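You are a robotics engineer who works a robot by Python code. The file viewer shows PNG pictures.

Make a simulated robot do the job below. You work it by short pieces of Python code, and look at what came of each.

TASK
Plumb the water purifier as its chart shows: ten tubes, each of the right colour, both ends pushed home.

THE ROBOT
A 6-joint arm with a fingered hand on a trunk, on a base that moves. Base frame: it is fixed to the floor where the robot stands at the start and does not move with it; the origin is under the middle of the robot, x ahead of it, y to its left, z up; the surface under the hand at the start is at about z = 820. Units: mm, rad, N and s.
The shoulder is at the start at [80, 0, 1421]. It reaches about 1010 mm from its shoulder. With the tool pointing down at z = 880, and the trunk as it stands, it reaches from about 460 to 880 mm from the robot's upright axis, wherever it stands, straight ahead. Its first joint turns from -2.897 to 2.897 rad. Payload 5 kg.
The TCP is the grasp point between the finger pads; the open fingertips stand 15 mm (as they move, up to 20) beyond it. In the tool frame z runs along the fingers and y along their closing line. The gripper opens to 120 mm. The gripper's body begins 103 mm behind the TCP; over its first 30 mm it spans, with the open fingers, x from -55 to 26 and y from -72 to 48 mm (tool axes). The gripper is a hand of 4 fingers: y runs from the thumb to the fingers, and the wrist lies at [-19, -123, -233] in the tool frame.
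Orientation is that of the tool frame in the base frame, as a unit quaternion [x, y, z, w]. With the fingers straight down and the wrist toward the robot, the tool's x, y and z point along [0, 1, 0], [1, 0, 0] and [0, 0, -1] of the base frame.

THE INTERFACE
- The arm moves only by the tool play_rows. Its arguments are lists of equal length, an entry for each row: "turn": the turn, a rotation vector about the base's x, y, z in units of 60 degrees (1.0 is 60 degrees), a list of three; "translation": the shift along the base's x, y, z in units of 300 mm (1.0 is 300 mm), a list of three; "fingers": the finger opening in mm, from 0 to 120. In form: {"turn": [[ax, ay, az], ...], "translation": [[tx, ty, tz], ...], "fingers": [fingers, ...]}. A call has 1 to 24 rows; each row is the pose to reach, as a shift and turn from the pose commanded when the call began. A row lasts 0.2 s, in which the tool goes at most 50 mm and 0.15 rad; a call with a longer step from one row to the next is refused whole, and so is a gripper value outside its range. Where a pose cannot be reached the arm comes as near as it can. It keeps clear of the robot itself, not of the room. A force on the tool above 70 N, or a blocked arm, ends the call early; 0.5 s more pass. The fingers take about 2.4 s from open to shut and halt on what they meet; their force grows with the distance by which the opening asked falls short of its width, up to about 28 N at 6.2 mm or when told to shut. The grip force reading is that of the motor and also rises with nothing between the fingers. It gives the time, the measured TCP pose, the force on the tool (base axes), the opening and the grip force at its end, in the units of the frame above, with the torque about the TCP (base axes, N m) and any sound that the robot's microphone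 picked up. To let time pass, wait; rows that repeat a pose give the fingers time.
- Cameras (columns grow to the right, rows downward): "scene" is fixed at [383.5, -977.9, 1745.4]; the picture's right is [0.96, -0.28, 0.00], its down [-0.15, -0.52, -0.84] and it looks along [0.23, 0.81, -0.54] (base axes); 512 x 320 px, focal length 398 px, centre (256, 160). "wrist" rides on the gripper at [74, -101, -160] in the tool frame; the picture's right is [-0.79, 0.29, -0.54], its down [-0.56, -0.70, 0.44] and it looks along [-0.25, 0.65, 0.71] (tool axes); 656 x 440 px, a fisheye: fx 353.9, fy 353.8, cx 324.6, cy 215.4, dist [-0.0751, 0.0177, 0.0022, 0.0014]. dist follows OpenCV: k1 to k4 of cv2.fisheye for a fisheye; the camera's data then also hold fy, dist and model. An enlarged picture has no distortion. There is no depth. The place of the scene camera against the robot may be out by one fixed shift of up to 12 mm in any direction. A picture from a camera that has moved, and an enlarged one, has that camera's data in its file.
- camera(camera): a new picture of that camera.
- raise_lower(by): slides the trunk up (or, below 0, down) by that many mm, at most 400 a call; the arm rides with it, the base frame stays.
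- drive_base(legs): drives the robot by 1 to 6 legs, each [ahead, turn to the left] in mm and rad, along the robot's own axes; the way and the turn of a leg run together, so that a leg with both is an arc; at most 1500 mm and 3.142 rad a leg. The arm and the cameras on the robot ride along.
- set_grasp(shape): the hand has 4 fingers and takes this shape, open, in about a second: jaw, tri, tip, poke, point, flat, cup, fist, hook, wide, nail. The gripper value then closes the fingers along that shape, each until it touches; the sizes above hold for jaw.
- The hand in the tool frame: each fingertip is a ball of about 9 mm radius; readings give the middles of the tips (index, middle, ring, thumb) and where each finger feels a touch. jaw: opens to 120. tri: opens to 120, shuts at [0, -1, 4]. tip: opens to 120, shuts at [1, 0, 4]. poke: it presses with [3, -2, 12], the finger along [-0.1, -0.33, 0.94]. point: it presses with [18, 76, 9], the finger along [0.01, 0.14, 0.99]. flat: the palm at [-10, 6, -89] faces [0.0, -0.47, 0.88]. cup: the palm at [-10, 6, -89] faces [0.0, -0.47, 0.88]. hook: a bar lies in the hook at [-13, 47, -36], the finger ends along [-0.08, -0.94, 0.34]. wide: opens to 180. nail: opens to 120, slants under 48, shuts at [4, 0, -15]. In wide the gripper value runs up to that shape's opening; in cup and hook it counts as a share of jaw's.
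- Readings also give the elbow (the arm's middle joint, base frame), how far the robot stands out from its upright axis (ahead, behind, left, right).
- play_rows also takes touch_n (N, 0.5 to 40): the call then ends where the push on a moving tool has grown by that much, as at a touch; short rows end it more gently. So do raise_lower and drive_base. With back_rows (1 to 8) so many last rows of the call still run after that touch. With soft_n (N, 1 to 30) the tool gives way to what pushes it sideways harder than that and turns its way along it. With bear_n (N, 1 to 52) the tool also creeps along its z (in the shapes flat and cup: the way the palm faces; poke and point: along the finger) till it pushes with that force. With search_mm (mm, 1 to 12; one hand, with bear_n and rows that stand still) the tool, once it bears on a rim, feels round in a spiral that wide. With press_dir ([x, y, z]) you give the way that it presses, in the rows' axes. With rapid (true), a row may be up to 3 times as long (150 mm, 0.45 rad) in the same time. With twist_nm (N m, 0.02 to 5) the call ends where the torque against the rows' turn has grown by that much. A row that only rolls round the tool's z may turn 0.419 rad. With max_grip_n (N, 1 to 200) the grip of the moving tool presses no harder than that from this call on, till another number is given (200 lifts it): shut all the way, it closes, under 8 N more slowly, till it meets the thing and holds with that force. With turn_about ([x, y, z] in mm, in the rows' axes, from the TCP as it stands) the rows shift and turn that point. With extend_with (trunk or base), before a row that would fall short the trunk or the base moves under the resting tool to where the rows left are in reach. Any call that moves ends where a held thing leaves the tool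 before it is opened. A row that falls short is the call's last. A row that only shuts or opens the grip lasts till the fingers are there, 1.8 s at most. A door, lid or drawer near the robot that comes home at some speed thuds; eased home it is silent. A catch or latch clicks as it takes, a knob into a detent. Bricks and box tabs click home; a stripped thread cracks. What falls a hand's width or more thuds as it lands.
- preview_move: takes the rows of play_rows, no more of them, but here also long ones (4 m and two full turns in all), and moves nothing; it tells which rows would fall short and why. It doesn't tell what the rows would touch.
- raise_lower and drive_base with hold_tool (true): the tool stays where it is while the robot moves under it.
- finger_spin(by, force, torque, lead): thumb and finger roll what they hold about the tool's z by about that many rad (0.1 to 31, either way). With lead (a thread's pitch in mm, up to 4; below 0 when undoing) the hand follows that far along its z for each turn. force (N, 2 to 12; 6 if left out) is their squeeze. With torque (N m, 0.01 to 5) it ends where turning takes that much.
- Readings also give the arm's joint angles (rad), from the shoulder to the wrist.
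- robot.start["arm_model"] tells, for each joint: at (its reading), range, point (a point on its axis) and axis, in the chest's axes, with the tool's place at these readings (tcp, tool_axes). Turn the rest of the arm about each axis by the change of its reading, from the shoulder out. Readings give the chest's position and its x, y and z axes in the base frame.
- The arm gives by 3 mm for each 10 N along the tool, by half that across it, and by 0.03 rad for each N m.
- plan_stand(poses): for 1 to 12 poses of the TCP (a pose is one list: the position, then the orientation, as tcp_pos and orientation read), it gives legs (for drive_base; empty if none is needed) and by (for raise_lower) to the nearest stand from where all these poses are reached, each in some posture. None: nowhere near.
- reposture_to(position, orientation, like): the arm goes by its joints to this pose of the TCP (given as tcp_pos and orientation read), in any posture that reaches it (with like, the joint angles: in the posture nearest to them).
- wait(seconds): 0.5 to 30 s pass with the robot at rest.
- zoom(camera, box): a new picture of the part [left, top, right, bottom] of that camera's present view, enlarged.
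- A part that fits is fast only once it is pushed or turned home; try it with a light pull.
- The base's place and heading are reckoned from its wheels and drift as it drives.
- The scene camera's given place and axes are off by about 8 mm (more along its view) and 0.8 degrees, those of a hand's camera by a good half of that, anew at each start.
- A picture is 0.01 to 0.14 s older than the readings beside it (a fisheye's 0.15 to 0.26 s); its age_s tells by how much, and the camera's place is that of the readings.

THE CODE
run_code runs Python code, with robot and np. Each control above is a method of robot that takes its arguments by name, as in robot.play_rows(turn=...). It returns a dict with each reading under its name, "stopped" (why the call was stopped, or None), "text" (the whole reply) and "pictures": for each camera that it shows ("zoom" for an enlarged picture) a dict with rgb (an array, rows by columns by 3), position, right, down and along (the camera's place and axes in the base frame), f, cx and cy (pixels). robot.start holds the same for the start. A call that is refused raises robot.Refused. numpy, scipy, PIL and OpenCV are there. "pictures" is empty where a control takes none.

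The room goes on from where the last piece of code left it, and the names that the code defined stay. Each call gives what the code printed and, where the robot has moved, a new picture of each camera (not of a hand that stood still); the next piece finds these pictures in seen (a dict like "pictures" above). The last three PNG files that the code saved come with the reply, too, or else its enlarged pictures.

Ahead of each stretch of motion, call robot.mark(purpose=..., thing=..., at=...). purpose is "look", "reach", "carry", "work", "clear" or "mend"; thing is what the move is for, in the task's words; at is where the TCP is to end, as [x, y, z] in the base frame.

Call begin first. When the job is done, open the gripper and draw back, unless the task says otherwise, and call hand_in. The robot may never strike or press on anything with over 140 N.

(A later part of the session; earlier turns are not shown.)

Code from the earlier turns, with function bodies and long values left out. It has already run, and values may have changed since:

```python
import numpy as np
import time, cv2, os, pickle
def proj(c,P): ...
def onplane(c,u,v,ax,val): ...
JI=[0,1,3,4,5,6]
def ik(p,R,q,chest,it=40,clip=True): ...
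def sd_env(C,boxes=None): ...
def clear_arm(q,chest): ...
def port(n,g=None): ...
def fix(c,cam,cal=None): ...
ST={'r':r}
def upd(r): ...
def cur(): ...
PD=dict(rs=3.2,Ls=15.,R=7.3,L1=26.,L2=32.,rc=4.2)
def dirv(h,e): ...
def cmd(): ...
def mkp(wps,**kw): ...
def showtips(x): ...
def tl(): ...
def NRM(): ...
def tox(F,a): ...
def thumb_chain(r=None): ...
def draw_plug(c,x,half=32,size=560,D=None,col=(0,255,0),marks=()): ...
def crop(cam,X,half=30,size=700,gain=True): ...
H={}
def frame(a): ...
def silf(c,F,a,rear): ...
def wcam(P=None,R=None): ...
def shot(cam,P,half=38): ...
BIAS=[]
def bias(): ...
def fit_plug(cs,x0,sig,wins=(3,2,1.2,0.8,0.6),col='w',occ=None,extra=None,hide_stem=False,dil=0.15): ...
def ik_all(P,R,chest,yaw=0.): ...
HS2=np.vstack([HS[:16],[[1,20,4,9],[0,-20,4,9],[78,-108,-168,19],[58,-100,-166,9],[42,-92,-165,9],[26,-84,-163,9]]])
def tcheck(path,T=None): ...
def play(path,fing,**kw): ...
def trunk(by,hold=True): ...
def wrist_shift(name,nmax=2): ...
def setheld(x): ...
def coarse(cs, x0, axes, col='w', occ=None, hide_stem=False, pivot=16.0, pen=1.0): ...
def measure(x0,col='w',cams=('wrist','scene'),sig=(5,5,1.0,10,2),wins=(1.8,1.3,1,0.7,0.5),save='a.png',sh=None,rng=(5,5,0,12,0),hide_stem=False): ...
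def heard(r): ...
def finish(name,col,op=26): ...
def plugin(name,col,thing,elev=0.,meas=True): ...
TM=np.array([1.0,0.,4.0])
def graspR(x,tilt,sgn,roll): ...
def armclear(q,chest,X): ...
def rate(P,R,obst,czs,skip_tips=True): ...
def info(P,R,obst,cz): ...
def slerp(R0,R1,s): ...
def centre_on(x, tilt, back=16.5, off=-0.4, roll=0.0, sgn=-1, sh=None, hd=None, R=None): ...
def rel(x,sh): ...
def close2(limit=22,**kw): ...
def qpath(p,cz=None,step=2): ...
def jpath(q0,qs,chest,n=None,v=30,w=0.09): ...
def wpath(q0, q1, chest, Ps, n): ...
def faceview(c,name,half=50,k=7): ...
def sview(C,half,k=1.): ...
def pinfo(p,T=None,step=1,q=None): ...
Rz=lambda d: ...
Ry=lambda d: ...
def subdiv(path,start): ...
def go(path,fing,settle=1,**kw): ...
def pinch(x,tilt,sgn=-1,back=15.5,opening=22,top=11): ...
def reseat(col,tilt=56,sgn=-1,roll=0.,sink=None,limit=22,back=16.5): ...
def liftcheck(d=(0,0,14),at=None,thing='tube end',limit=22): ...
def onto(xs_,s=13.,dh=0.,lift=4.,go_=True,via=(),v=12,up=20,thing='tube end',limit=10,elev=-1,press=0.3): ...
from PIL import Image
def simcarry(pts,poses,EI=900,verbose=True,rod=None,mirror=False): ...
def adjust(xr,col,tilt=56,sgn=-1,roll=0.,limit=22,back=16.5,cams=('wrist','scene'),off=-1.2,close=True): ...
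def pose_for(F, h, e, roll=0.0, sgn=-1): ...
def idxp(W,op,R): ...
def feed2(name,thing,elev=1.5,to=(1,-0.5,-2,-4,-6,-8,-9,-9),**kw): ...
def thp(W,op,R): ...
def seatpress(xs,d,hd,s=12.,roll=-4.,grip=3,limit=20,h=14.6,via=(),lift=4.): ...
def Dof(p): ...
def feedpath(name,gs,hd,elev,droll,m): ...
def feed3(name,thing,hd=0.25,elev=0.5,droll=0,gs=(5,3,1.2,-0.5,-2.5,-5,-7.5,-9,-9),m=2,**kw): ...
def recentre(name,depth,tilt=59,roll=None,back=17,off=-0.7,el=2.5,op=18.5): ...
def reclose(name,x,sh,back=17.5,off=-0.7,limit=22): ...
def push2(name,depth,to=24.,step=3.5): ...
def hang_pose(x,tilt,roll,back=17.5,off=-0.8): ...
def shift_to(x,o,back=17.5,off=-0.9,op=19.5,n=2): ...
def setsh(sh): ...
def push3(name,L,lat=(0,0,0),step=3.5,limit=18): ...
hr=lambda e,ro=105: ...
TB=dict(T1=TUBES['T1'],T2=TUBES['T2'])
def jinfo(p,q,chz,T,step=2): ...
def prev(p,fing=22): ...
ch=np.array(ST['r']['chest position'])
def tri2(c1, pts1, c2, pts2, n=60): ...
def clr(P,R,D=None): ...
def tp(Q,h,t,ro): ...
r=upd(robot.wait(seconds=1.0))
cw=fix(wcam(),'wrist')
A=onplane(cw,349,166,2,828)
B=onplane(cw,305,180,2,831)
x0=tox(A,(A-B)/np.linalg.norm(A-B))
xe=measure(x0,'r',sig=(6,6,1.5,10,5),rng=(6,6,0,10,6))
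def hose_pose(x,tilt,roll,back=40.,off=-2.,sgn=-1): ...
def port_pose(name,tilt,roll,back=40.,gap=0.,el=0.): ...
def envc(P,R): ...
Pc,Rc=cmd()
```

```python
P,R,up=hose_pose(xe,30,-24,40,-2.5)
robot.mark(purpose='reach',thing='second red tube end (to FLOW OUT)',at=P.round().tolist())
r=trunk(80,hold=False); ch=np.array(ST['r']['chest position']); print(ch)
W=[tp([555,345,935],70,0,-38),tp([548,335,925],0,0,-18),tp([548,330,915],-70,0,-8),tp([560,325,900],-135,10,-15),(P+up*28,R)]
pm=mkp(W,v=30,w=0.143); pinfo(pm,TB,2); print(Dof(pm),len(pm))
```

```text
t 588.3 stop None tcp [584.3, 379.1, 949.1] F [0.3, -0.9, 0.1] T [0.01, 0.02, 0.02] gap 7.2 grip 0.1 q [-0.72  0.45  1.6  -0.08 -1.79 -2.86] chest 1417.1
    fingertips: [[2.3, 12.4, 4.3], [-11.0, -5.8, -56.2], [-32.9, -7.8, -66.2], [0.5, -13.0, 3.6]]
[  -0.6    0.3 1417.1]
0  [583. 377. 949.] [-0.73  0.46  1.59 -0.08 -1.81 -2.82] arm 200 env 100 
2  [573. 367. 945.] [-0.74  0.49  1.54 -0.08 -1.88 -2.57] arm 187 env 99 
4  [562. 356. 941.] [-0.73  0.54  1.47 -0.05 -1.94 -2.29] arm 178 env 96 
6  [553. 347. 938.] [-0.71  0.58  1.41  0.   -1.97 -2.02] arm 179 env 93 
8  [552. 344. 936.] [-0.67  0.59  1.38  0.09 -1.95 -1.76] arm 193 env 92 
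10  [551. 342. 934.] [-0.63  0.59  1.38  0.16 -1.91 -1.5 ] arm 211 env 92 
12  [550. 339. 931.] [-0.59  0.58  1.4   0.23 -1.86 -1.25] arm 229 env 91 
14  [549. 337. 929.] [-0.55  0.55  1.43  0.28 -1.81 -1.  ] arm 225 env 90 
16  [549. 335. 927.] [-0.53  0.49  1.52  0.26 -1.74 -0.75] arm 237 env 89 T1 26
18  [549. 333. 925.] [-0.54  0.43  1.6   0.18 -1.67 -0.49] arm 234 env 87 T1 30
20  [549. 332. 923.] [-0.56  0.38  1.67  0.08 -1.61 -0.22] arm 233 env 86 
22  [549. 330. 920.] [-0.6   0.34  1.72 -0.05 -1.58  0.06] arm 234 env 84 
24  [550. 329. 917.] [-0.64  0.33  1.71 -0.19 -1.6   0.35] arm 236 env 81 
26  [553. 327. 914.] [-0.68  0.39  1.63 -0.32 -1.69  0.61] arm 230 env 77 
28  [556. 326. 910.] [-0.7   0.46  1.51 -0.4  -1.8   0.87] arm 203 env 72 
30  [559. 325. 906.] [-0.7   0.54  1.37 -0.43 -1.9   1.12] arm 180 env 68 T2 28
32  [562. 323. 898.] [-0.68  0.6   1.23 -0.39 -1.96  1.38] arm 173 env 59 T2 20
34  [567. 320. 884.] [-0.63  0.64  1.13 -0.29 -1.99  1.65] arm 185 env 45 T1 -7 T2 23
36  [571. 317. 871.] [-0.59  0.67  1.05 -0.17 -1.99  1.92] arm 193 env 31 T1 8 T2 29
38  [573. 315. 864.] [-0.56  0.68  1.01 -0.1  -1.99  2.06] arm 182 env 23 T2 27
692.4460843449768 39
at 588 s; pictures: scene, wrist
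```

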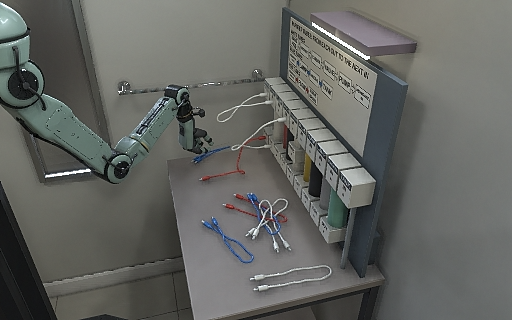

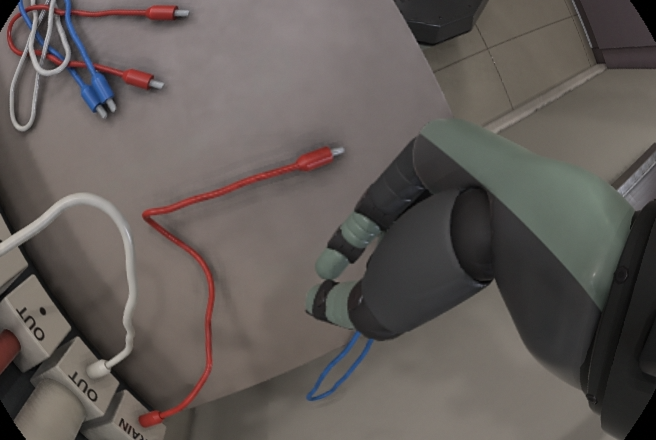

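```python
P,R,up=hose_pose(xe,29,-25,40,-2.5)
W=[tp([555,345,935],70,0,-38),tp([548,335,922],0,0,-18),tp([545,325,905],-70,0,-8),tp([548,312,885],-135,4,-18),tp([556,308,868],-172,8,-27),(P+up*22,R)]
pm=mkp(W,v=30,w=0.143); pinfo(pm[26:],TB,1,q=ik_all(*pm[26],ch)[0]); print(Dof(pm),len(pm))
```

```text
0  [547. 319. 902.] [-0.65  0.34  1.67 -0.28 -1.66  0.62] arm 234 env 65 
1  [547. 318. 899.] [-0.66  0.36  1.63 -0.31 -1.71  0.75] arm 234 env 62 
2  [547. 316. 897.] [-0.67  0.39  1.59 -0.34 -1.76  0.88] arm 230 env 59 
3  [548. 314. 894.] [-0.67  0.41  1.55 -0.36 -1.8   1.01] arm 222 env 56 
4  [548. 313. 892.] [-0.67  0.44  1.5  -0.36 -1.85  1.14] arm 216 env 53 
5  [549. 311. 889.] [-0.66  0.46  1.45 -0.35 -1.9   1.27] arm 212 env 50 
6  [550. 310. 886.] [-0.65  0.49  1.41 -0.33 -1.93  1.4 ] arm 213 env 46 
7  [551. 309. 882.] [-0.63  0.5   1.37 -0.28 -1.96  1.53] arm 218 env 42 T1 22
8  [553. 308. 878.] [-0.61  0.52  1.34 -0.23 -1.98  1.65] arm 224 env 37 T1 13
9  [555. 307. 874.] [-0.58  0.53  1.31 -0.17 -1.99  1.78] arm 231 env 33 T1 17
10  [561. 309. 868.] [-0.57  0.57  1.22 -0.13 -1.99  1.92] arm 214 env 27 T1 25
11  [571. 314. 861.] [-0.56  0.63  1.09 -0.1  -1.97  2.02] arm 194 env 20 
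12  [575. 317. 858.] [-0.56  0.66  1.02 -0.09 -1.96  2.06] arm 185 env 17 T2 27
690.8074074830762 39
at 588 s; pictures: none, as the robot has not moved
```

```python
r=go(pm,16); tl(); print(r['stopped'],r['wrist_force'],bias())
xw=measure(xe,'r',cams=('wrist',),sig=(3,3,0.4,6,4),rng=(4,4,0,4,3),save='b.png'); o=rel(xw,H['sh'])
Image.fromarray(sview(xe[:3]+[30,0,10],50,0.6)).save('a.png')
```

```text
idx [2.4, 16.7, 5.1] thb [0.0, -18.5, 3.0] touch None None gap 16.9 grip 0.0
None [0.3, 0.6, 0.4] [-0.26 -1.75  1.24]
plug [542.7  331.06 826.82 168.34 -16.4 ] [(0.73, 22)] sd [0.99 0.63 0.4  1.6  2.5 ]
  tips: 41.4 behind, -0.9 to +y, 19.4 above; tilt 30 yaw -0
at 597 s; pictures: scene, wrist, b.png, a.png
```

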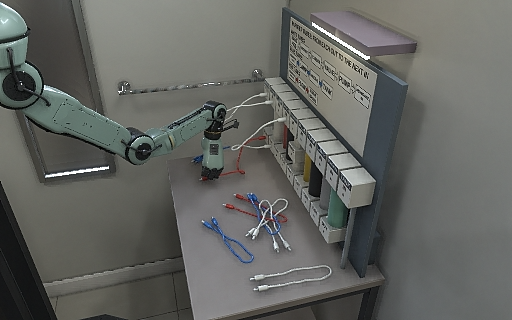

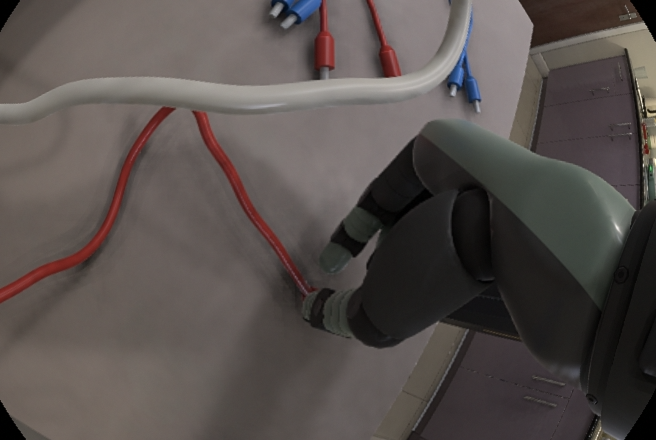

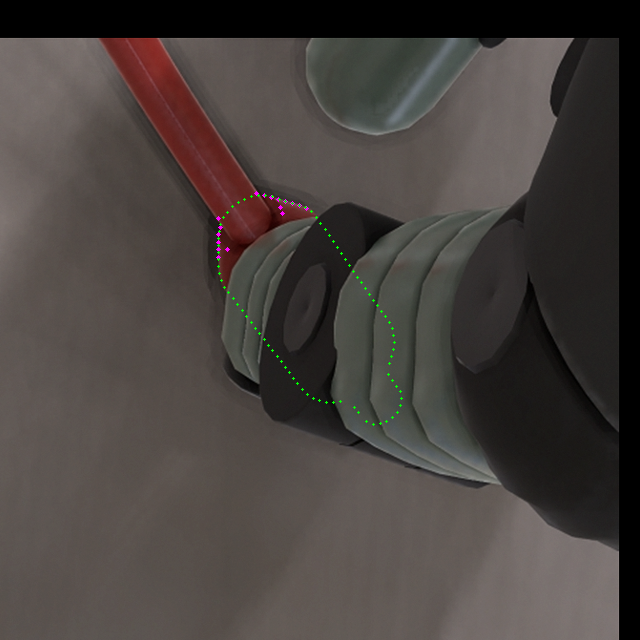

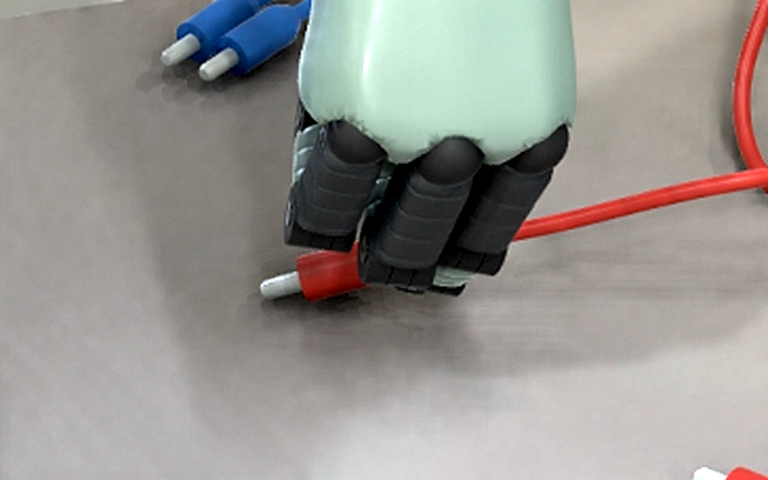

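```python
xe=np.array([543.2,332,826.85,169,-15.5])
P,R,up=hose_pose(xe,29,-22,39.5,-3.0); P=P-bias()
r=play([(P+up*h,R) for h in (15,9,5,2,0,0)],[16,15,13,11,9,9],touch_n=2.5); print(r['stopped'],r['wrist_force']); showtips(xe); tl()
r=play([cmd()]*2,0,max_grip_n=10); tl(); showtips(xe); print(r['wrist_force'])
Image.fromarray(np.hstack([crop('wrist',xe[:3]+[35,-7,10],35),crop('scene',xe[:3]+[25,-5,10],45)])).save('a.png')
```

```text
stopped in row 6: the force on the tool changed by as much as was asked; the commanded pose now lies on the row's line, as far along as the tool got [-0.4, 0.6, -0.4]
  tips (fwd,left,up) [-40.38   6.56  -6.2  -37.37 -11.75   3.97] touch [None, None]
   idx [3.0, 9.6, 4.1] thb [-0.8, -11.2, 3.4] touch None None gap 8.1 grip 7.6
   idx [3.4, 8.9, 4.6] thb [0.2, -12.2, 3.1] touch [5.2, 11.0, 16.6] None gap 4.7 grip 5.8
  tips (fwd,left,up) [-40.54   5.89  -6.11 -38.43 -12.54   4.54] touch [array([-36.31,   3.52, -17.43]), None]
[-0.8, -0.6, 0.5]
at 600 s; pictures: scene, wrist, a.png
```

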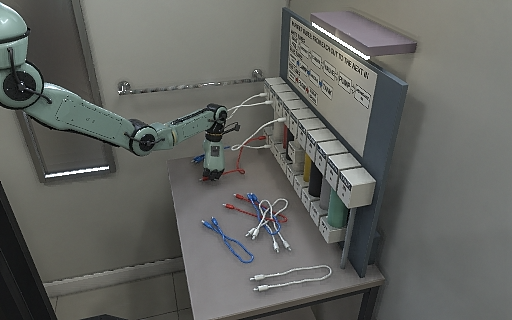

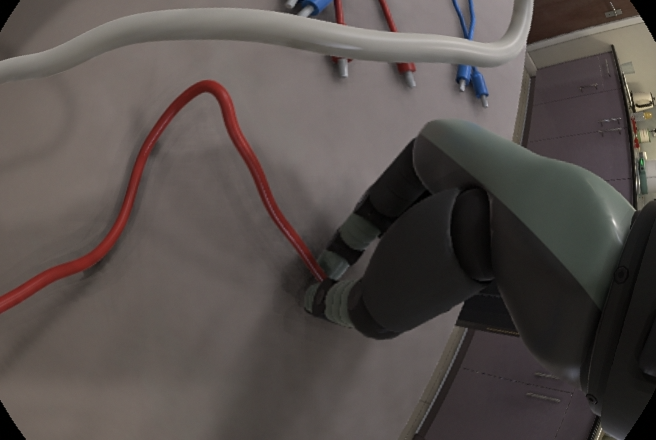

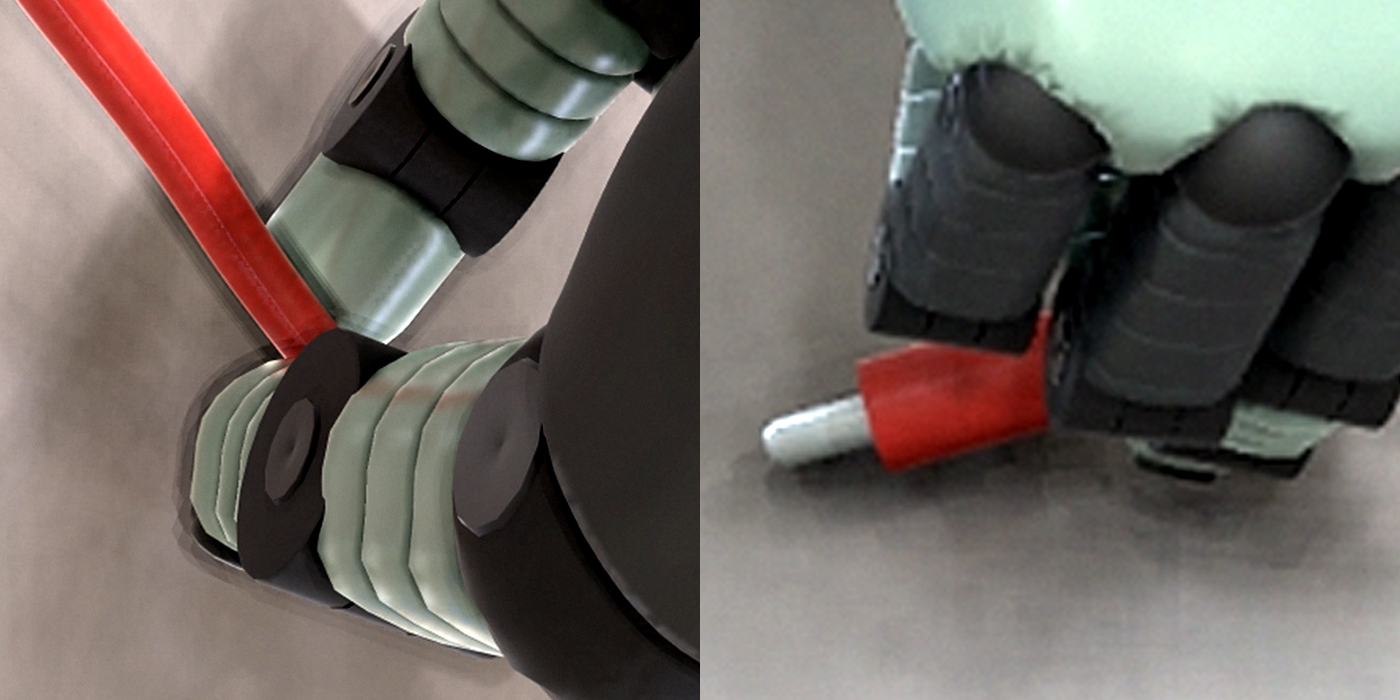

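```python
setheld(xe); Pc,Rc=cmd()
robot.mark(purpose='carry',thing='second red tube end to FLOW OUT',at=[800,302,912])
r=play([(Pc+[-0.3*h,0,h],Rc) for h in (4,12,22,28,28)],0,max_grip_n=14); tl(); print(r['wrist_force'],heard(r))
P,R=cur(); x0=tox(P+R@H['Ft'],R@H['at']); print(x0)
xs=measure(x0,'r',cams=('scene',),sig=(3,3,3,4,10),rng=(4,2,4,4,10),save='a.png')
```

```text
idx [3.4, 8.9, 4.6] thb [-0.4, -12.0, 1.9] touch None None gap 3.6 grip 6.0
[0.2, 0.1, 0.1] []
[535.4  331.4  854.85 169.   -15.5 ]
plug [536.75 327.08 853.02 178.92 -17.75] [(0.86, 64)] sd [0.33 2.91 2.01 1.63 1.09]
at 601 s; pictures: scene, wrist, a.png
```

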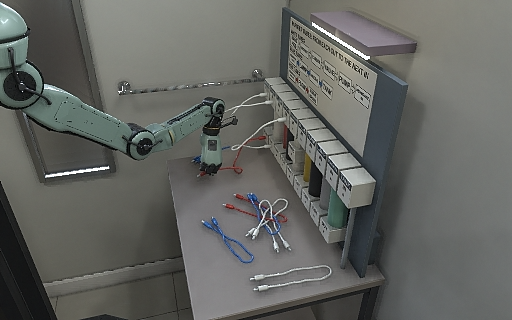

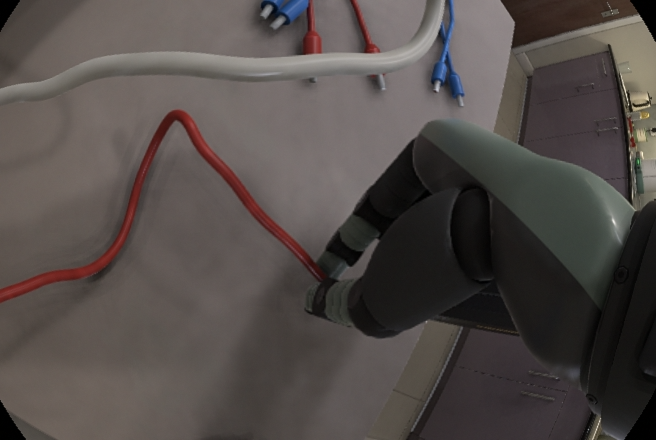

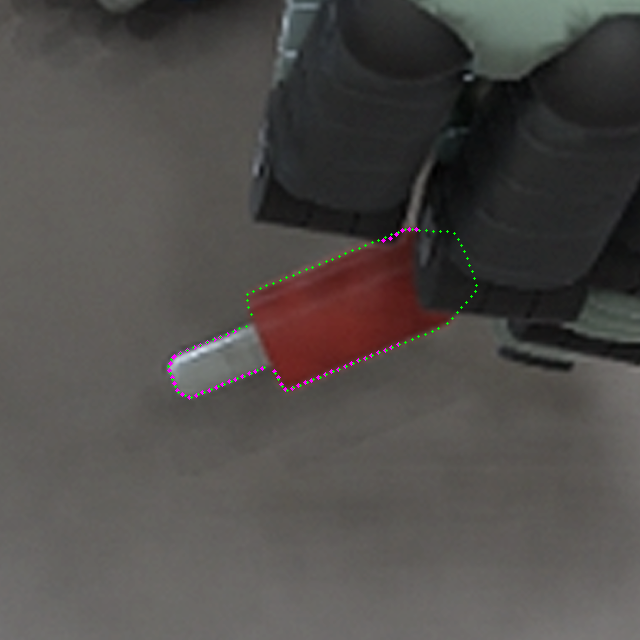

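```python
def pf(F,h,e,roll):
    P,R=pose_for(F,h,e,roll); return P,R
WA_=[pf([510,290,885],-172,-17,-26),pf([515,235,925],-135,-15,-18),pf([575,175,965],-85,-8,0)]
p1=mkp(WA_,v=35,w=0.14); pinfo(p1,TB,2); print(Dof(p1))
st=(p1[-1][0]-[0,0,77],p1[-1][1]); ch2=ch-[0,0,77]
WB_=[pf([680,170,888],-45,-3,25),pf([770,215,892],-12,0,45),pf([812,275,903],-2,0,44),pf(port('b2')-[27,0,0],0,0,40)]
p2=mkp(WB_,v=35,w=0.14,start=st); jinfo(p2,ik_all(*st,ch2)[0],ch2,TB,1)
```

```text
0  [570. 322. 871.] [-0.59  0.68  1.02 -0.13 -2.    2.06] arm 191 env 31 T1 16
2 NO [554. 303. 891.] [-0.58  0.58  1.27 -0.18 -2.01  1.8 ] arm 217 env 50 T1 15
4 NO [546. 286. 909.] [-0.59  0.54  1.4  -0.27 -2.01  1.5 ] arm 233 env 69 
6 NO [543. 272. 926.] [-0.61  0.52  1.47 -0.38 -2.01  1.21] arm 233 env 86 
8 NO [545. 258. 940.] [-0.63  0.48  1.56 -0.48 -2.01  0.93] arm 236 env 102 
10  [553. 244. 951.] [-0.64  0.43  1.67 -0.57 -1.96  0.68] arm 243 env 115 
12  [562. 229. 962.] [-0.65  0.36  1.78 -0.61 -1.84  0.44] arm 244 env 127 
14  [569. 216. 971.] [-0.64  0.29  1.88 -0.6  -1.71  0.23] arm 247 env 138 
15  [571. 214. 972.] [-0.64  0.28  1.89 -0.6  -1.69  0.2 ] arm 248 env 139 
690.2406106412443
0  [575. 213. 895.] [-0.63  0.26  1.91 -0.58 -1.65  0.18] arm 183 env 62 [99, 35]
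1  [586. 211. 895.] [-0.6   0.22  1.94 -0.53 -1.53  0.12] arm 182 env 60 [99, 34]
2  [600. 208. 894.] [-0.55  0.16  1.97 -0.46 -1.38  0.04] arm 179 env 58 [99, 33]
3  [615. 205. 893.] [-0.5   0.12  1.99 -0.36 -1.21 -0.07] arm 173 env 56 [99, 33]
4  [629. 202. 893.] [-0.43  0.08  1.99 -0.23 -1.05 -0.2 ] arm 165 env 54 [99, 34]
5  [643. 199. 892.] [-0.35  0.06  1.96 -0.04 -0.9  -0.39] arm 152 env 52 [99, 36]
6  [658. 200. 892.] [-0.27  0.06  1.91  0.22 -0.79 -0.64] arm 137 env 50 [99, 35]
7  [675. 204. 892.] [-0.19  0.09  1.83  0.53 -0.75 -0.92] arm 122 env 49 [99, 33]
8  [692. 210. 892.] [-0.12  0.14  1.71  0.85 -0.76 -1.2 ] arm 108 env 48 [99, 31]
9  [709. 215. 892.] [-0.07  0.2   1.57  1.13 -0.82 -1.47] arm 95 env 48 [99, 32]
10  [726. 222. 893.] [-0.03  0.29  1.4   1.34 -0.91 -1.68] arm 89 env 48 [99, 34]
11  [745. 240. 896.] [-0.04  0.4   1.23  1.44 -1.   -1.8 ] arm 87 env 51 [99, 27]
12  [765. 267. 902.] [-0.07  0.52  1.07  1.46 -1.04 -1.86] arm 97 env 54 [99, 16]
13  [777. 291. 908.] [-0.1   0.6   0.97  1.43 -1.06 -1.88] arm 112 env 43 [99, 4]
14  [780. 300. 911.] [-0.11  0.62  0.95  1.4  -1.06 -1.87] arm 113 env 41 [99, 0]
at 601 s; pictures: none, as the robot has not moved
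```

```python
WA_=[pf([520,292,862],-172,-27,-26),pf([520,232,895],-135,-25,-15),pf([578,175,960],-85,-10,0)]
p1=mkp(WA_,v=35,w=0.14); pinfo(p1,TB,2); print(Dof(p1))
ok=all(ik(P,R,q_,ch,it=80)[1] for (P,R) in p1 for q_ in [ik_all(P,R,ch)[0]]); print(ok)
if ok:
    r=go(p1,0,settle=0,max_grip_n=14); tl(); print(r['stopped'],r['wrist_force'],heard(r))
    Image.fromarray(sview([650,260,900],170,0.7)).save('a.png')
```

```text
0  [571. 323. 869.] [-0.59  0.67  1.03 -0.14 -1.99  2.07] arm 194 env 29 T1 15
2  [560. 307. 877.] [-0.6   0.53  1.32 -0.22 -1.99  1.86] arm 222 env 37 T1 18
4  [552. 289. 889.] [-0.61  0.43  1.5  -0.3  -1.96  1.6 ] arm 230 env 49 
6  [548. 271. 903.] [-0.62  0.4   1.59 -0.39 -1.95  1.31] arm 233 env 64 
8  [547. 254. 918.] [-0.62  0.37  1.68 -0.46 -1.92  1.02] arm 236 env 81 
10  [556. 241. 935.] [-0.63  0.34  1.74 -0.53 -1.85  0.75] arm 240 env 99 
12  [565. 228. 952.] [-0.63  0.31  1.82 -0.56 -1.77  0.49] arm 243 env 117 
14  [572. 216. 966.] [-0.62  0.28  1.89 -0.56 -1.69  0.25] arm 246 env 133 
15  [574. 214. 969.] [-0.62  0.27  1.9  -0.56 -1.68  0.21] arm 246 env 136 
688.9096230377252
True
   idx [1.6, 8.4, 5.1] thb [-0.1, -10.9, 4.2] touch None None gap 0.0 grip 6.3
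None [0.9, 0.3, -0.4] []
at 605 s; pictures: scene, wrist, a.png
```

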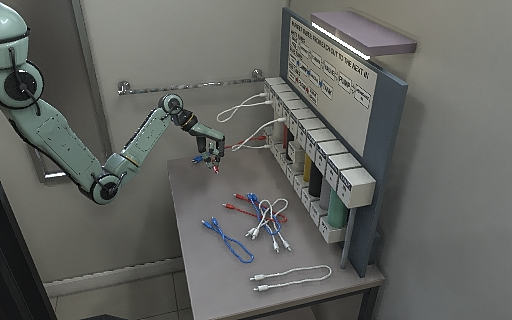

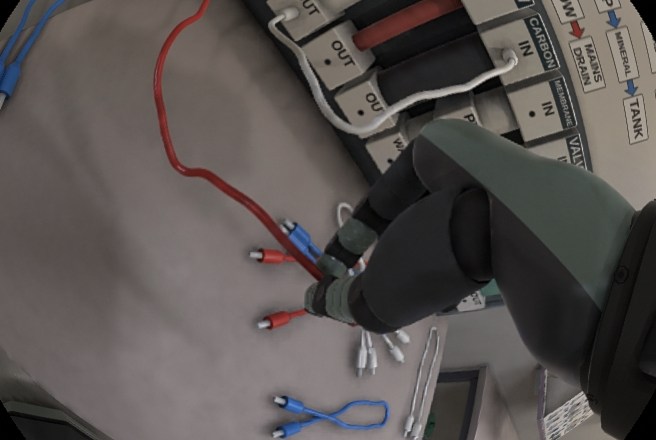

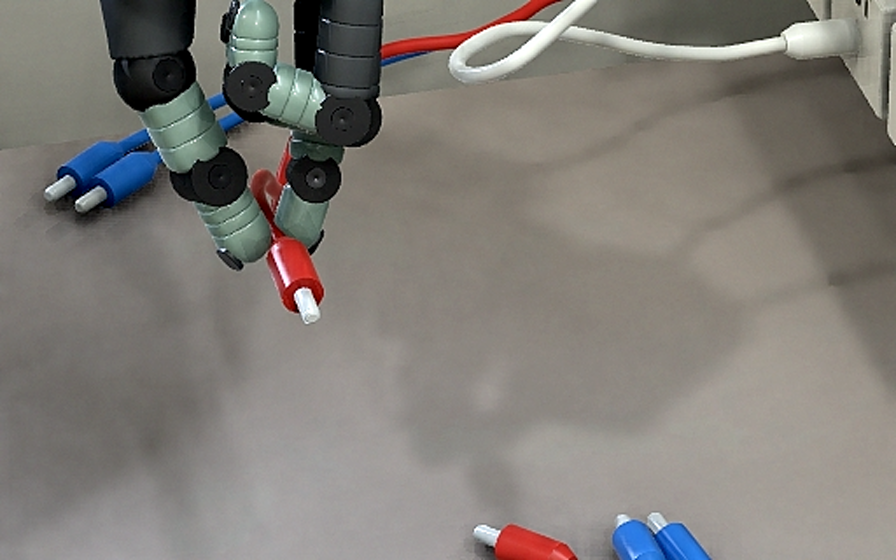

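```python
Hk=dict(H); r=trunk(-77,hold=False); ch=np.array(ST['r']['chest position']); print(ch)
WB_=[pf([680,175,890],-45,-3,25),pf([770,215,892],-12,0,45),pf([808,272,903],-2,0,44),pf(port('b2')-[28,0,0],0,0,42)]
p2=mkp(WB_,v=35,w=0.14); tcheck(p2,TB); print(Dof(p2))
r=go(p2,0,max_grip_n=14); tl(); print(r['stopped'],r['wrist_force'],heard(r))
P,R=cur(); x0=tox(P+R@H['Ft'],R@H['at']); print(x0)
Image.fromarray(np.hstack([crop('wrist',x0[:3],45),crop('scene',x0[:3],45)])).save('a.png')
```

```text
t 606.6 stop None tcp [572.8, 214.1, 892.6] F [1.0, -0.5, 0.1] T [-0.01, -0.02, 0.0] gap 0.0 grip 6.6 q [-0.62  0.28  1.89 -0.56 -1.68  0.21] chest 1341.7
    fingertips: [[3.8, 9.6, 5.7], [-10.6, -2.1, -69.9], [-33.3, -5.4, -78.4], [0.6, -12.1, 4.1]]
[  -0.3    0.4 1341.7]
  tubes: ['T2 2 (row 14, ball 11, [ 711.  251. 1028.])']
702.6379194524891
   idx [3.6, 8.0, 5.8] thb [-0.1, -12.3, 5.1] touch None None gap 0.0 grip 6.2
None [-0.7, -0.3, 0.9] []
[818.78 302.61 909.89  -0.05   0.58]
at 611 s; pictures: scene, wrist, a.png
```

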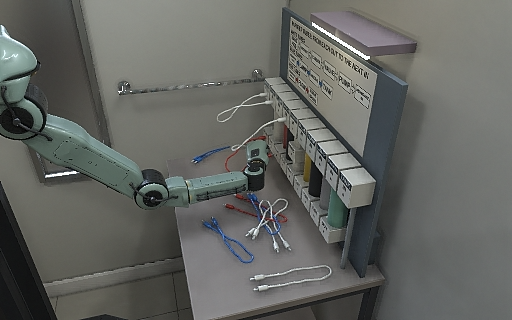

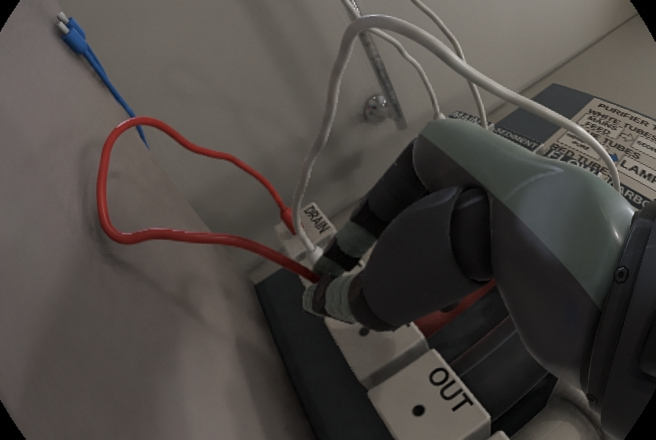

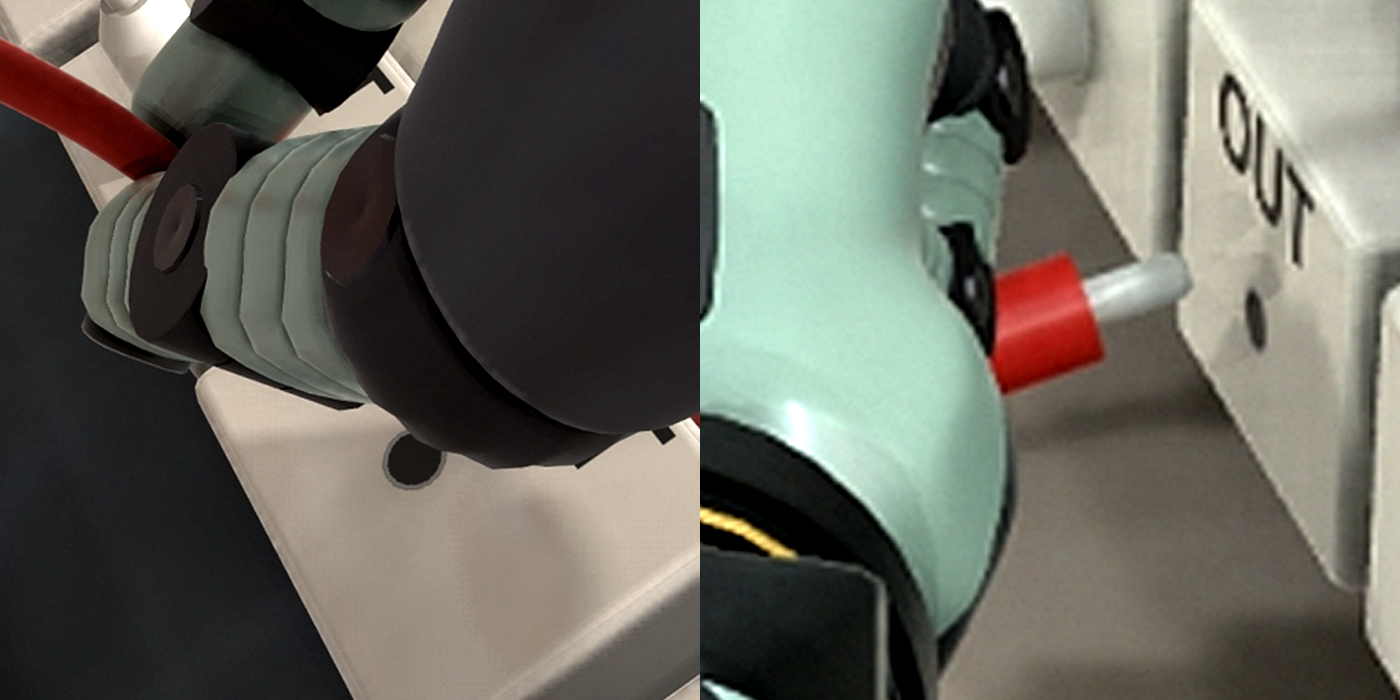

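```python
sh,n=wrist_shift('b2',2); print(sh,n)
P,R=cur()
def hose_line(col,sh=np.zeros(3),save='b.png'):
    # hose just behind the pinch, from the wrist camera; it is taken to lie in the plane midway between the tips
    P,R=cur(); t=np.array(ST['r']['fingertips'])[[0,3]]; m=t.mean(0); n=(t[0]-t[1]); n/=np.linalg.norm(n)
    c=shot('wrist',P+R@(m+[14,0,-8]),30); L=cv2.cvtColor(cv2.GaussianBlur(c['rgb'],(0,0),1.5).astype(np.float32)/255,cv2.COLOR_RGB2LAB)
    g={'r':L[...,1],'b':-L[...,2],'w':L[...,0]}[col]; a=H['at']-(H['at']@n)*n; a/=np.linalg.norm(a); u=np.cross(a,n); u*=np.sign(-u[2]); out=[]; im=np.clip(c['rgb']*1.6,0,255).astype(np.uint8)
    for s in np.arange(4,40,2.):
        ts=np.arange(-12,12.01,0.1); X=m-s*a+ts[:,None]*u; uv=proj(c,P+X@R.T).astype(np.float32); v=cv2.remap(g,uv[None,:,0],uv[None,:,1],cv2.INTER_LINEAR)[0]
        k=v>(v.max()+np.median(v))/2 if v.max()-np.median(v)>8 else v>v.max()-(v.max()-v.min())/2
        if k.sum()>10: t0,t1=ts[k].min(),ts[k].max(); out.append((s,(t0+t1)/2,t1-t0)); [cv2.circle(im,tuple(int(z) for z in proj(c,P+R@(m-s*a+tt*u))[0]),2,(0,255,0),-1) for tt in (t0,t1)]
    if save: Image.fromarray(im).save(save)
    return np.array(out),m,n,a,u
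o,m,n,a,u=hose_line('r'); print(o.T,m,n,a,u,H['at'],H['Ft'])
```

```text
[ 0.   -1.52  0.89] 1
[[  4.     6.     8.    10.    12.    14.    16.    18.    20.    22.    24.    26.    28.    30.    32.    34.    36.    38.  ]
 [ -4.55  -2.95  -2.55  -2.8   -3.35  -3.9   -4.6   -5.35  -6.1   -6.6   -7.    -7.4   -7.85  -8.25  -8.75  -9.2   -9.65 -10.15]
 [  3.1    7.1    8.9    9.6    9.9   10.4   10.8   10.9   11.    10.8   10.     9.2    8.3    7.5    6.5    5.6    4.7    3.7 ]] [ 1.75 -2.15  5.45] [0.18 0.98 0.03] [-0.86  0.14  0.49] [-0.48  0.12 -0.87] [-0.88 -0.    0.48] [-33.72   1.08  21.22]
at 611 s; pictures: b.png
```

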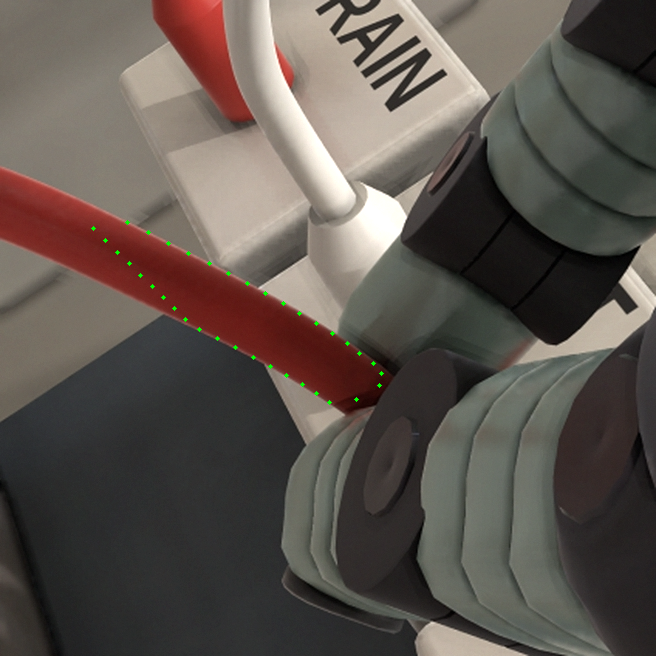

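```python
def inhose(col,name=None,cams=('scene',),store=True,save='a.png',sh=None,off=0.,rng=1.,sigp=0.7,extra_occ=None):
    P,R=cur(); t=np.array(ST['r']['fingertips'])[[0,3]]; m=t.mean(0); n=(t[0]-t[1]); n/=np.linalg.norm(n)
    if sh is None:
        if name: sh,_=wrist_shift(name,2)
        if sh is None: sh=(cmd()[0]+bias()-P) if BIAS else np.zeros(3)
    back=(H['Ft']-m)@H['at']; a=H['at']-(H['at']@n)*n; a/=np.linalg.norm(a); u=np.cross(a,n); u*=np.sign(-u[2]); P=P+sh; M=P+R@(m+off*u)
    x0=tox(M+back*R@a,R@a); cs=[shot(k,x0[:3]-4*R@a,36) for k in cams]
    for k,c in zip(cams,cs):
        if k=='wrist': c['position']=c['position']+sh
    occ=thumb_chain()+np.r_[sh,0]
    x1=coarse(cs,x0,[('t',R@a,np.arange(-6,6.1,1)*rng),('t',R@n,[-1.5,0,1.5]),('r',R@u,np.arange(-10,10.1,1.25)*rng),('r',R@n,np.arange(-12,12.1,3)*rng)],col,occ,False,pivot=back,pen=2.)
    def ex(F,a_): v=M-F; v=v-(v@a_)*a_; return [v@R@n/(1.5*sigp),v@R@u/sigp]
    x,q,sd=fit_plug(cs,x1,(5,5,5,10,10),wins=(1.5,1.2,0.8,0.6,0.5),col=col,occ=occ,extra=ex); a=dirv(x[3],x[4]); F=x[:3]
    if store: H['Ft'],H['at']=R.T@(F-P),R.T@a; H['b']=P-cmd()[0]; H['dR']=R@cmd()[1].T; H['x']=x
    v=M-F; print('held',x,[t[:2] for t in q],'sd',sd,'sh',sh,'back %.1f res'%(-v@a),(R.T@(v-(v@a)*a)).round(1),'tilt %.0f yaw %.1f'%(np.degrees(np.arcsin((R.T@a)[2])),np.degrees(a@R[:,1])),('tip-port',F+PD['Ls']*a-port(name)) if name else '')
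    if save: Image.fromarray(np.hstack([draw_plug(c,x,half=36,size=700,marks=[port(name)] if name else ()) for c in cs])).save(save)
    return x,q
x,q=inhose('r','b2',store=False)
```

```text
held [823.57 308.51 912.11   9.63   8.08] [(0.88, 56)] sd [0.32 1.12 0.75 1.19 0.97] sh [ 0.   -1.51  0.89] back 44.5 res [-0.  -0.2  0. ] tilt 29 yaw 12.0 ('tip-port', array([-9.41,  8.57,  3.91]))
at 611 s; pictures: a.png
```

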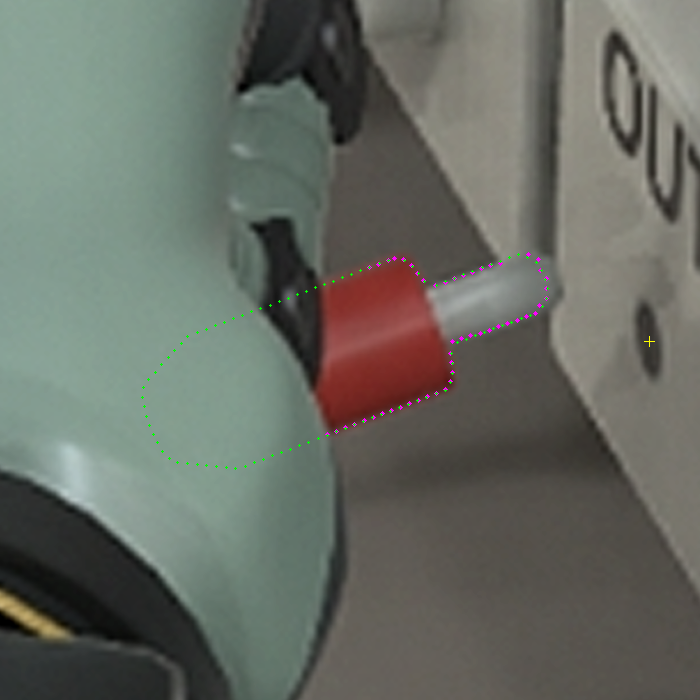

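```python
c=shot('scene',x[:3],20); P,R=cur(); sh=np.array([0,-1.51,0.89]); M=P+sh+R@m; occ=thumb_chain()+np.r_[sh,0]; ims=[]
rayd=x[:3]-c['position']; rayd/=np.linalg.norm(rayd)
for dd in (0,-6,-12,-18):
    F0=x[:3]+dd*rayd; a0=(F0-M)/np.linalg.norm(F0-M)
    def ex(F,a_): return [((F-F0)@rayd)/0.05,(a_-a0)@rayd/0.002]
    xx,qq,sd=fit_plug([c],tox(F0,a0),(5,5,5,10,10),wins=(1.5,1.2,0.8,0.6,0.5),col='r',occ=occ,extra=ex)
    print(dd,xx,qq,'back %.1f'%np.linalg.norm(F0-M),'tilt %.0f'%np.degrees(np.arcsin((R.T@dirv(xx[3],xx[4]))[2])),'cos %.2f'%(dirv(xx[3],xx[4])@rayd)); ims.append(draw_plug(c,xx,half=20,size=560))
Image.fromarray(np.vstack([np.hstack(ims[:2]),np.hstack(ims[2:])])).save('a.png')
```

```text
0 [823.62 308.52 912.15   9.61   7.98] [(0.88, 56, -0.03)] back 44.5 tilt 29 cos 0.32
-6 [822.62 303.59 915.49   3.46  12.58] [(0.86, 59, -0.04)] back 43.0 tilt 22 cos 0.19
-12 [821.58 298.68 918.84  -3.54  16.88] [(0.89, 61, -0.04)] back 42.2 tilt 14 cos 0.06
-18 [819.82 293.87 921.97 -10.78  21.32] [(0.88, 59, -0.04)] back 42.3 tilt 6 cos -0.09
at 611 s; pictures: a.png
```

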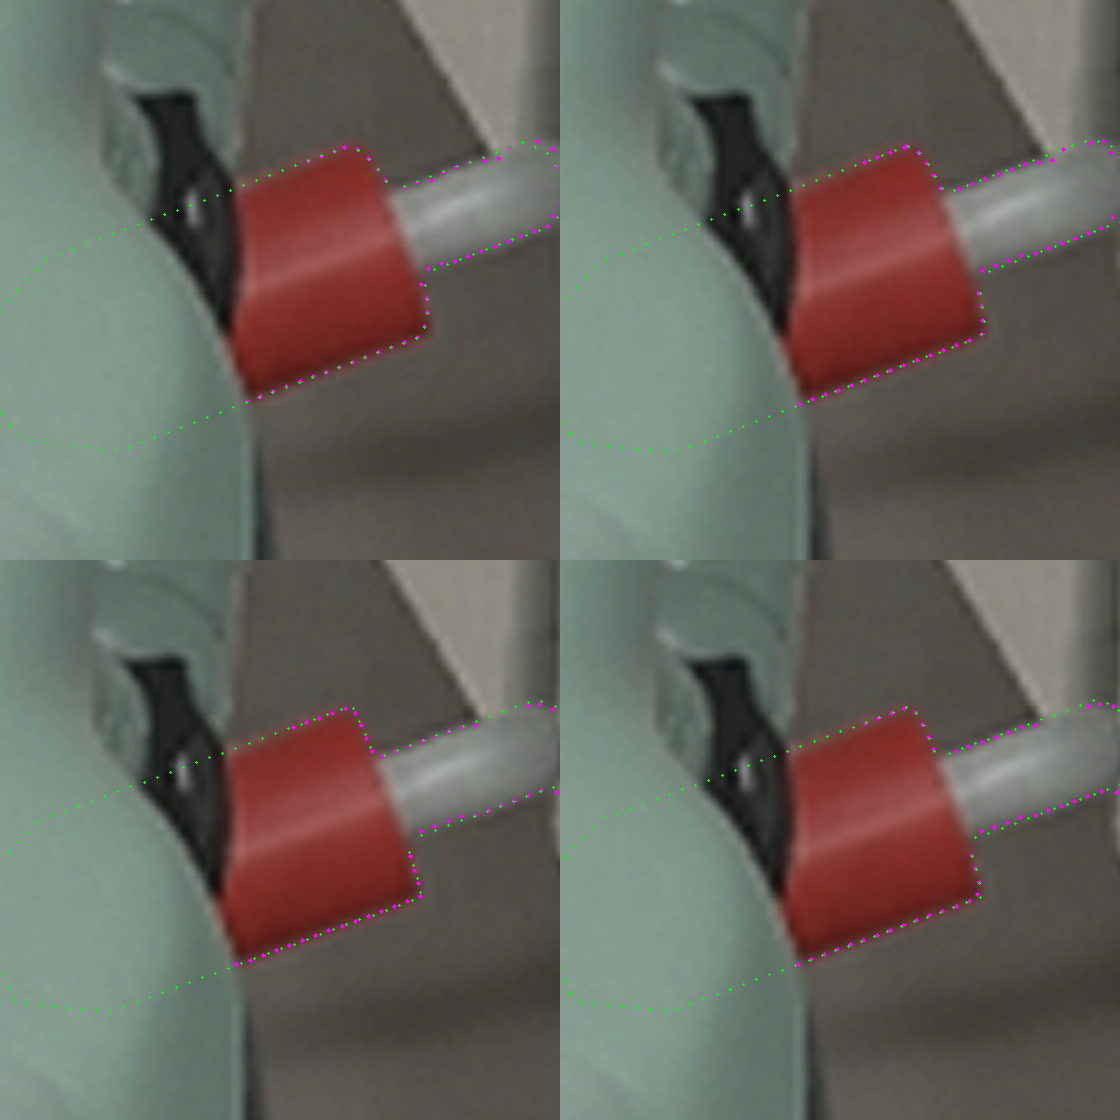

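```python
def enh(cam,X,half,size=700,sig=2.5,lo=3,hi=97):
    im=crop(cam,X,half,size,gain=False).astype(np.float32); im=cv2.GaussianBlur(im,(0,0),sig); h=size//4; cen=im[h:-h,h:-h].reshape(-1,3)
    md=np.median(cen,0); return np.clip((im-md)*7+128,0,255).astype(np.uint8)
cw=fix(wcam(),'wrist'); mir=lambda X:np.array(X)-2*((np.array(X)-port('b2'))@NRM())*NRM()
Fh=np.array([821.8,299.7,918.2]); ah=dirv(-2,16)
Xw=mir(Fh+5*ah)
Image.fromarray(np.hstack([enh('wrist',Xw,35),enh('scene',port('b2')+[0,0,5],30)])).save('a.png')
```

```text
at 611 s; pictures: a.png
```

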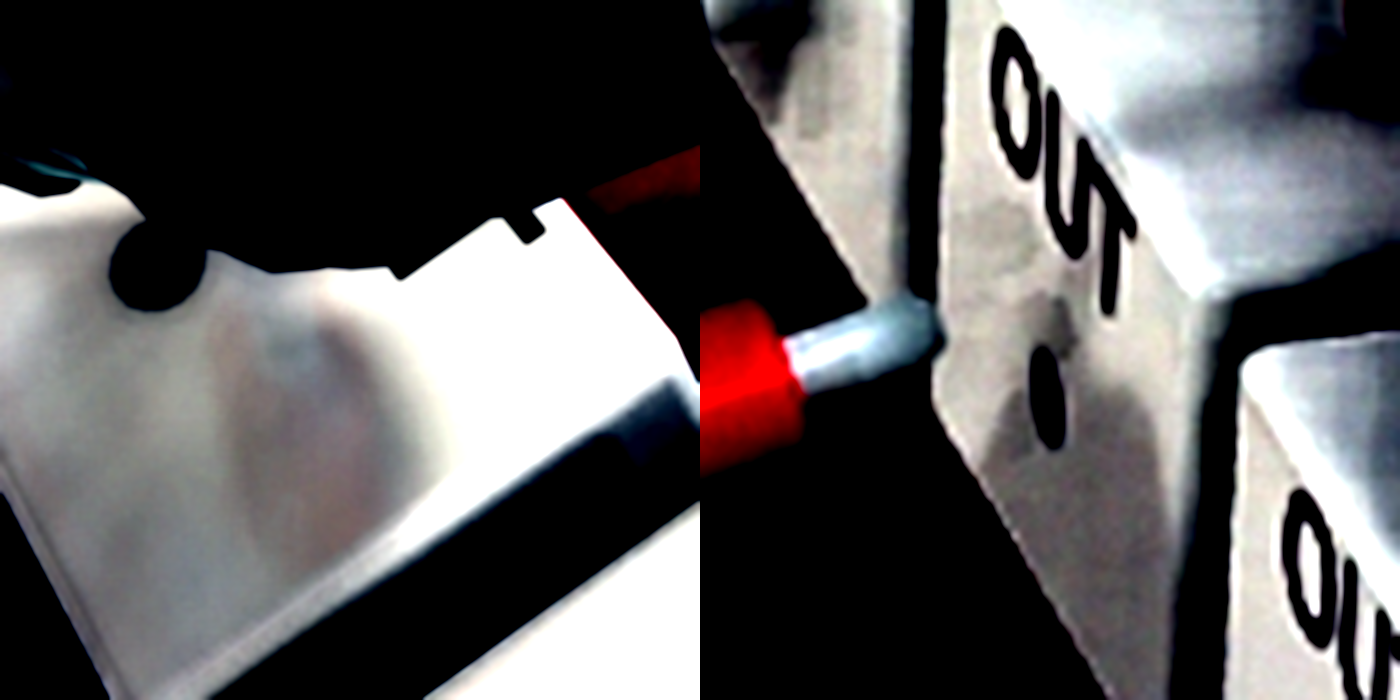

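```python
def mirview(xs,name,sh,half=30,size=600,gain=6,sig=2.0,chroma=3.):
    mir=lambda X:np.array(X)-2*((np.array(X)-port(name))@NRM())[...,None]*NRM()
    X=mir(xs[0][:3]); c=shot('wrist',X,half); c['position']=c['position']+sh; m_=proj(c,X)[0]; k=c['f']/np.linalg.norm(X-c['position']); sc=size/(2*half*k)
    Mx=np.array([[sc,0,size/2-sc*m_[0]],[0,sc,size/2-sc*m_[1]]]); im=cv2.GaussianBlur(cv2.warpAffine(c['rgb'],Mx,(size,size),flags=cv2.INTER_CUBIC).astype(np.float32),(0,0),sig)
    h=size//3; md=np.median(im[h:-h,h:-h].reshape(-1,3),0); d=im-md; g=d.mean(2,keepdims=True); im=np.clip(g*gain*0.6+(d-g)*gain*chroma+128,0,255).astype(np.uint8); out=[]
    for x_ in xs:
        F=mir(x_[:3]); a=mir(x_[:3]+dirv(x_[3],x_[4]))-F; L,N,part,k=silf(c,F,a,False); uv=proj(c,F+L@frame(a))@Mx[:,:2].T+Mx[:,2]; o=im.copy()
        for u_,v_ in uv: cv2.circle(o,(int(u_),int(v_)),2,(0,255,0),-1)
        out.append(o)
    return out
xs=[np.array(v) for v in ([821.58,298.68,918.84,-3.54,16.88],[822.62,303.59,915.49,3.46,12.58],[823.62,308.52,912.15,9.61,7.98],[819.82,293.87,921.97,-10.78,21.32])]
o=mirview(xs,'b2',sh); Image.fromarray(np.vstack([np.hstack(o[:2]),np.hstack(o[2:])])).save('a.png')
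```

```text
at 611 s; pictures: a.png
```

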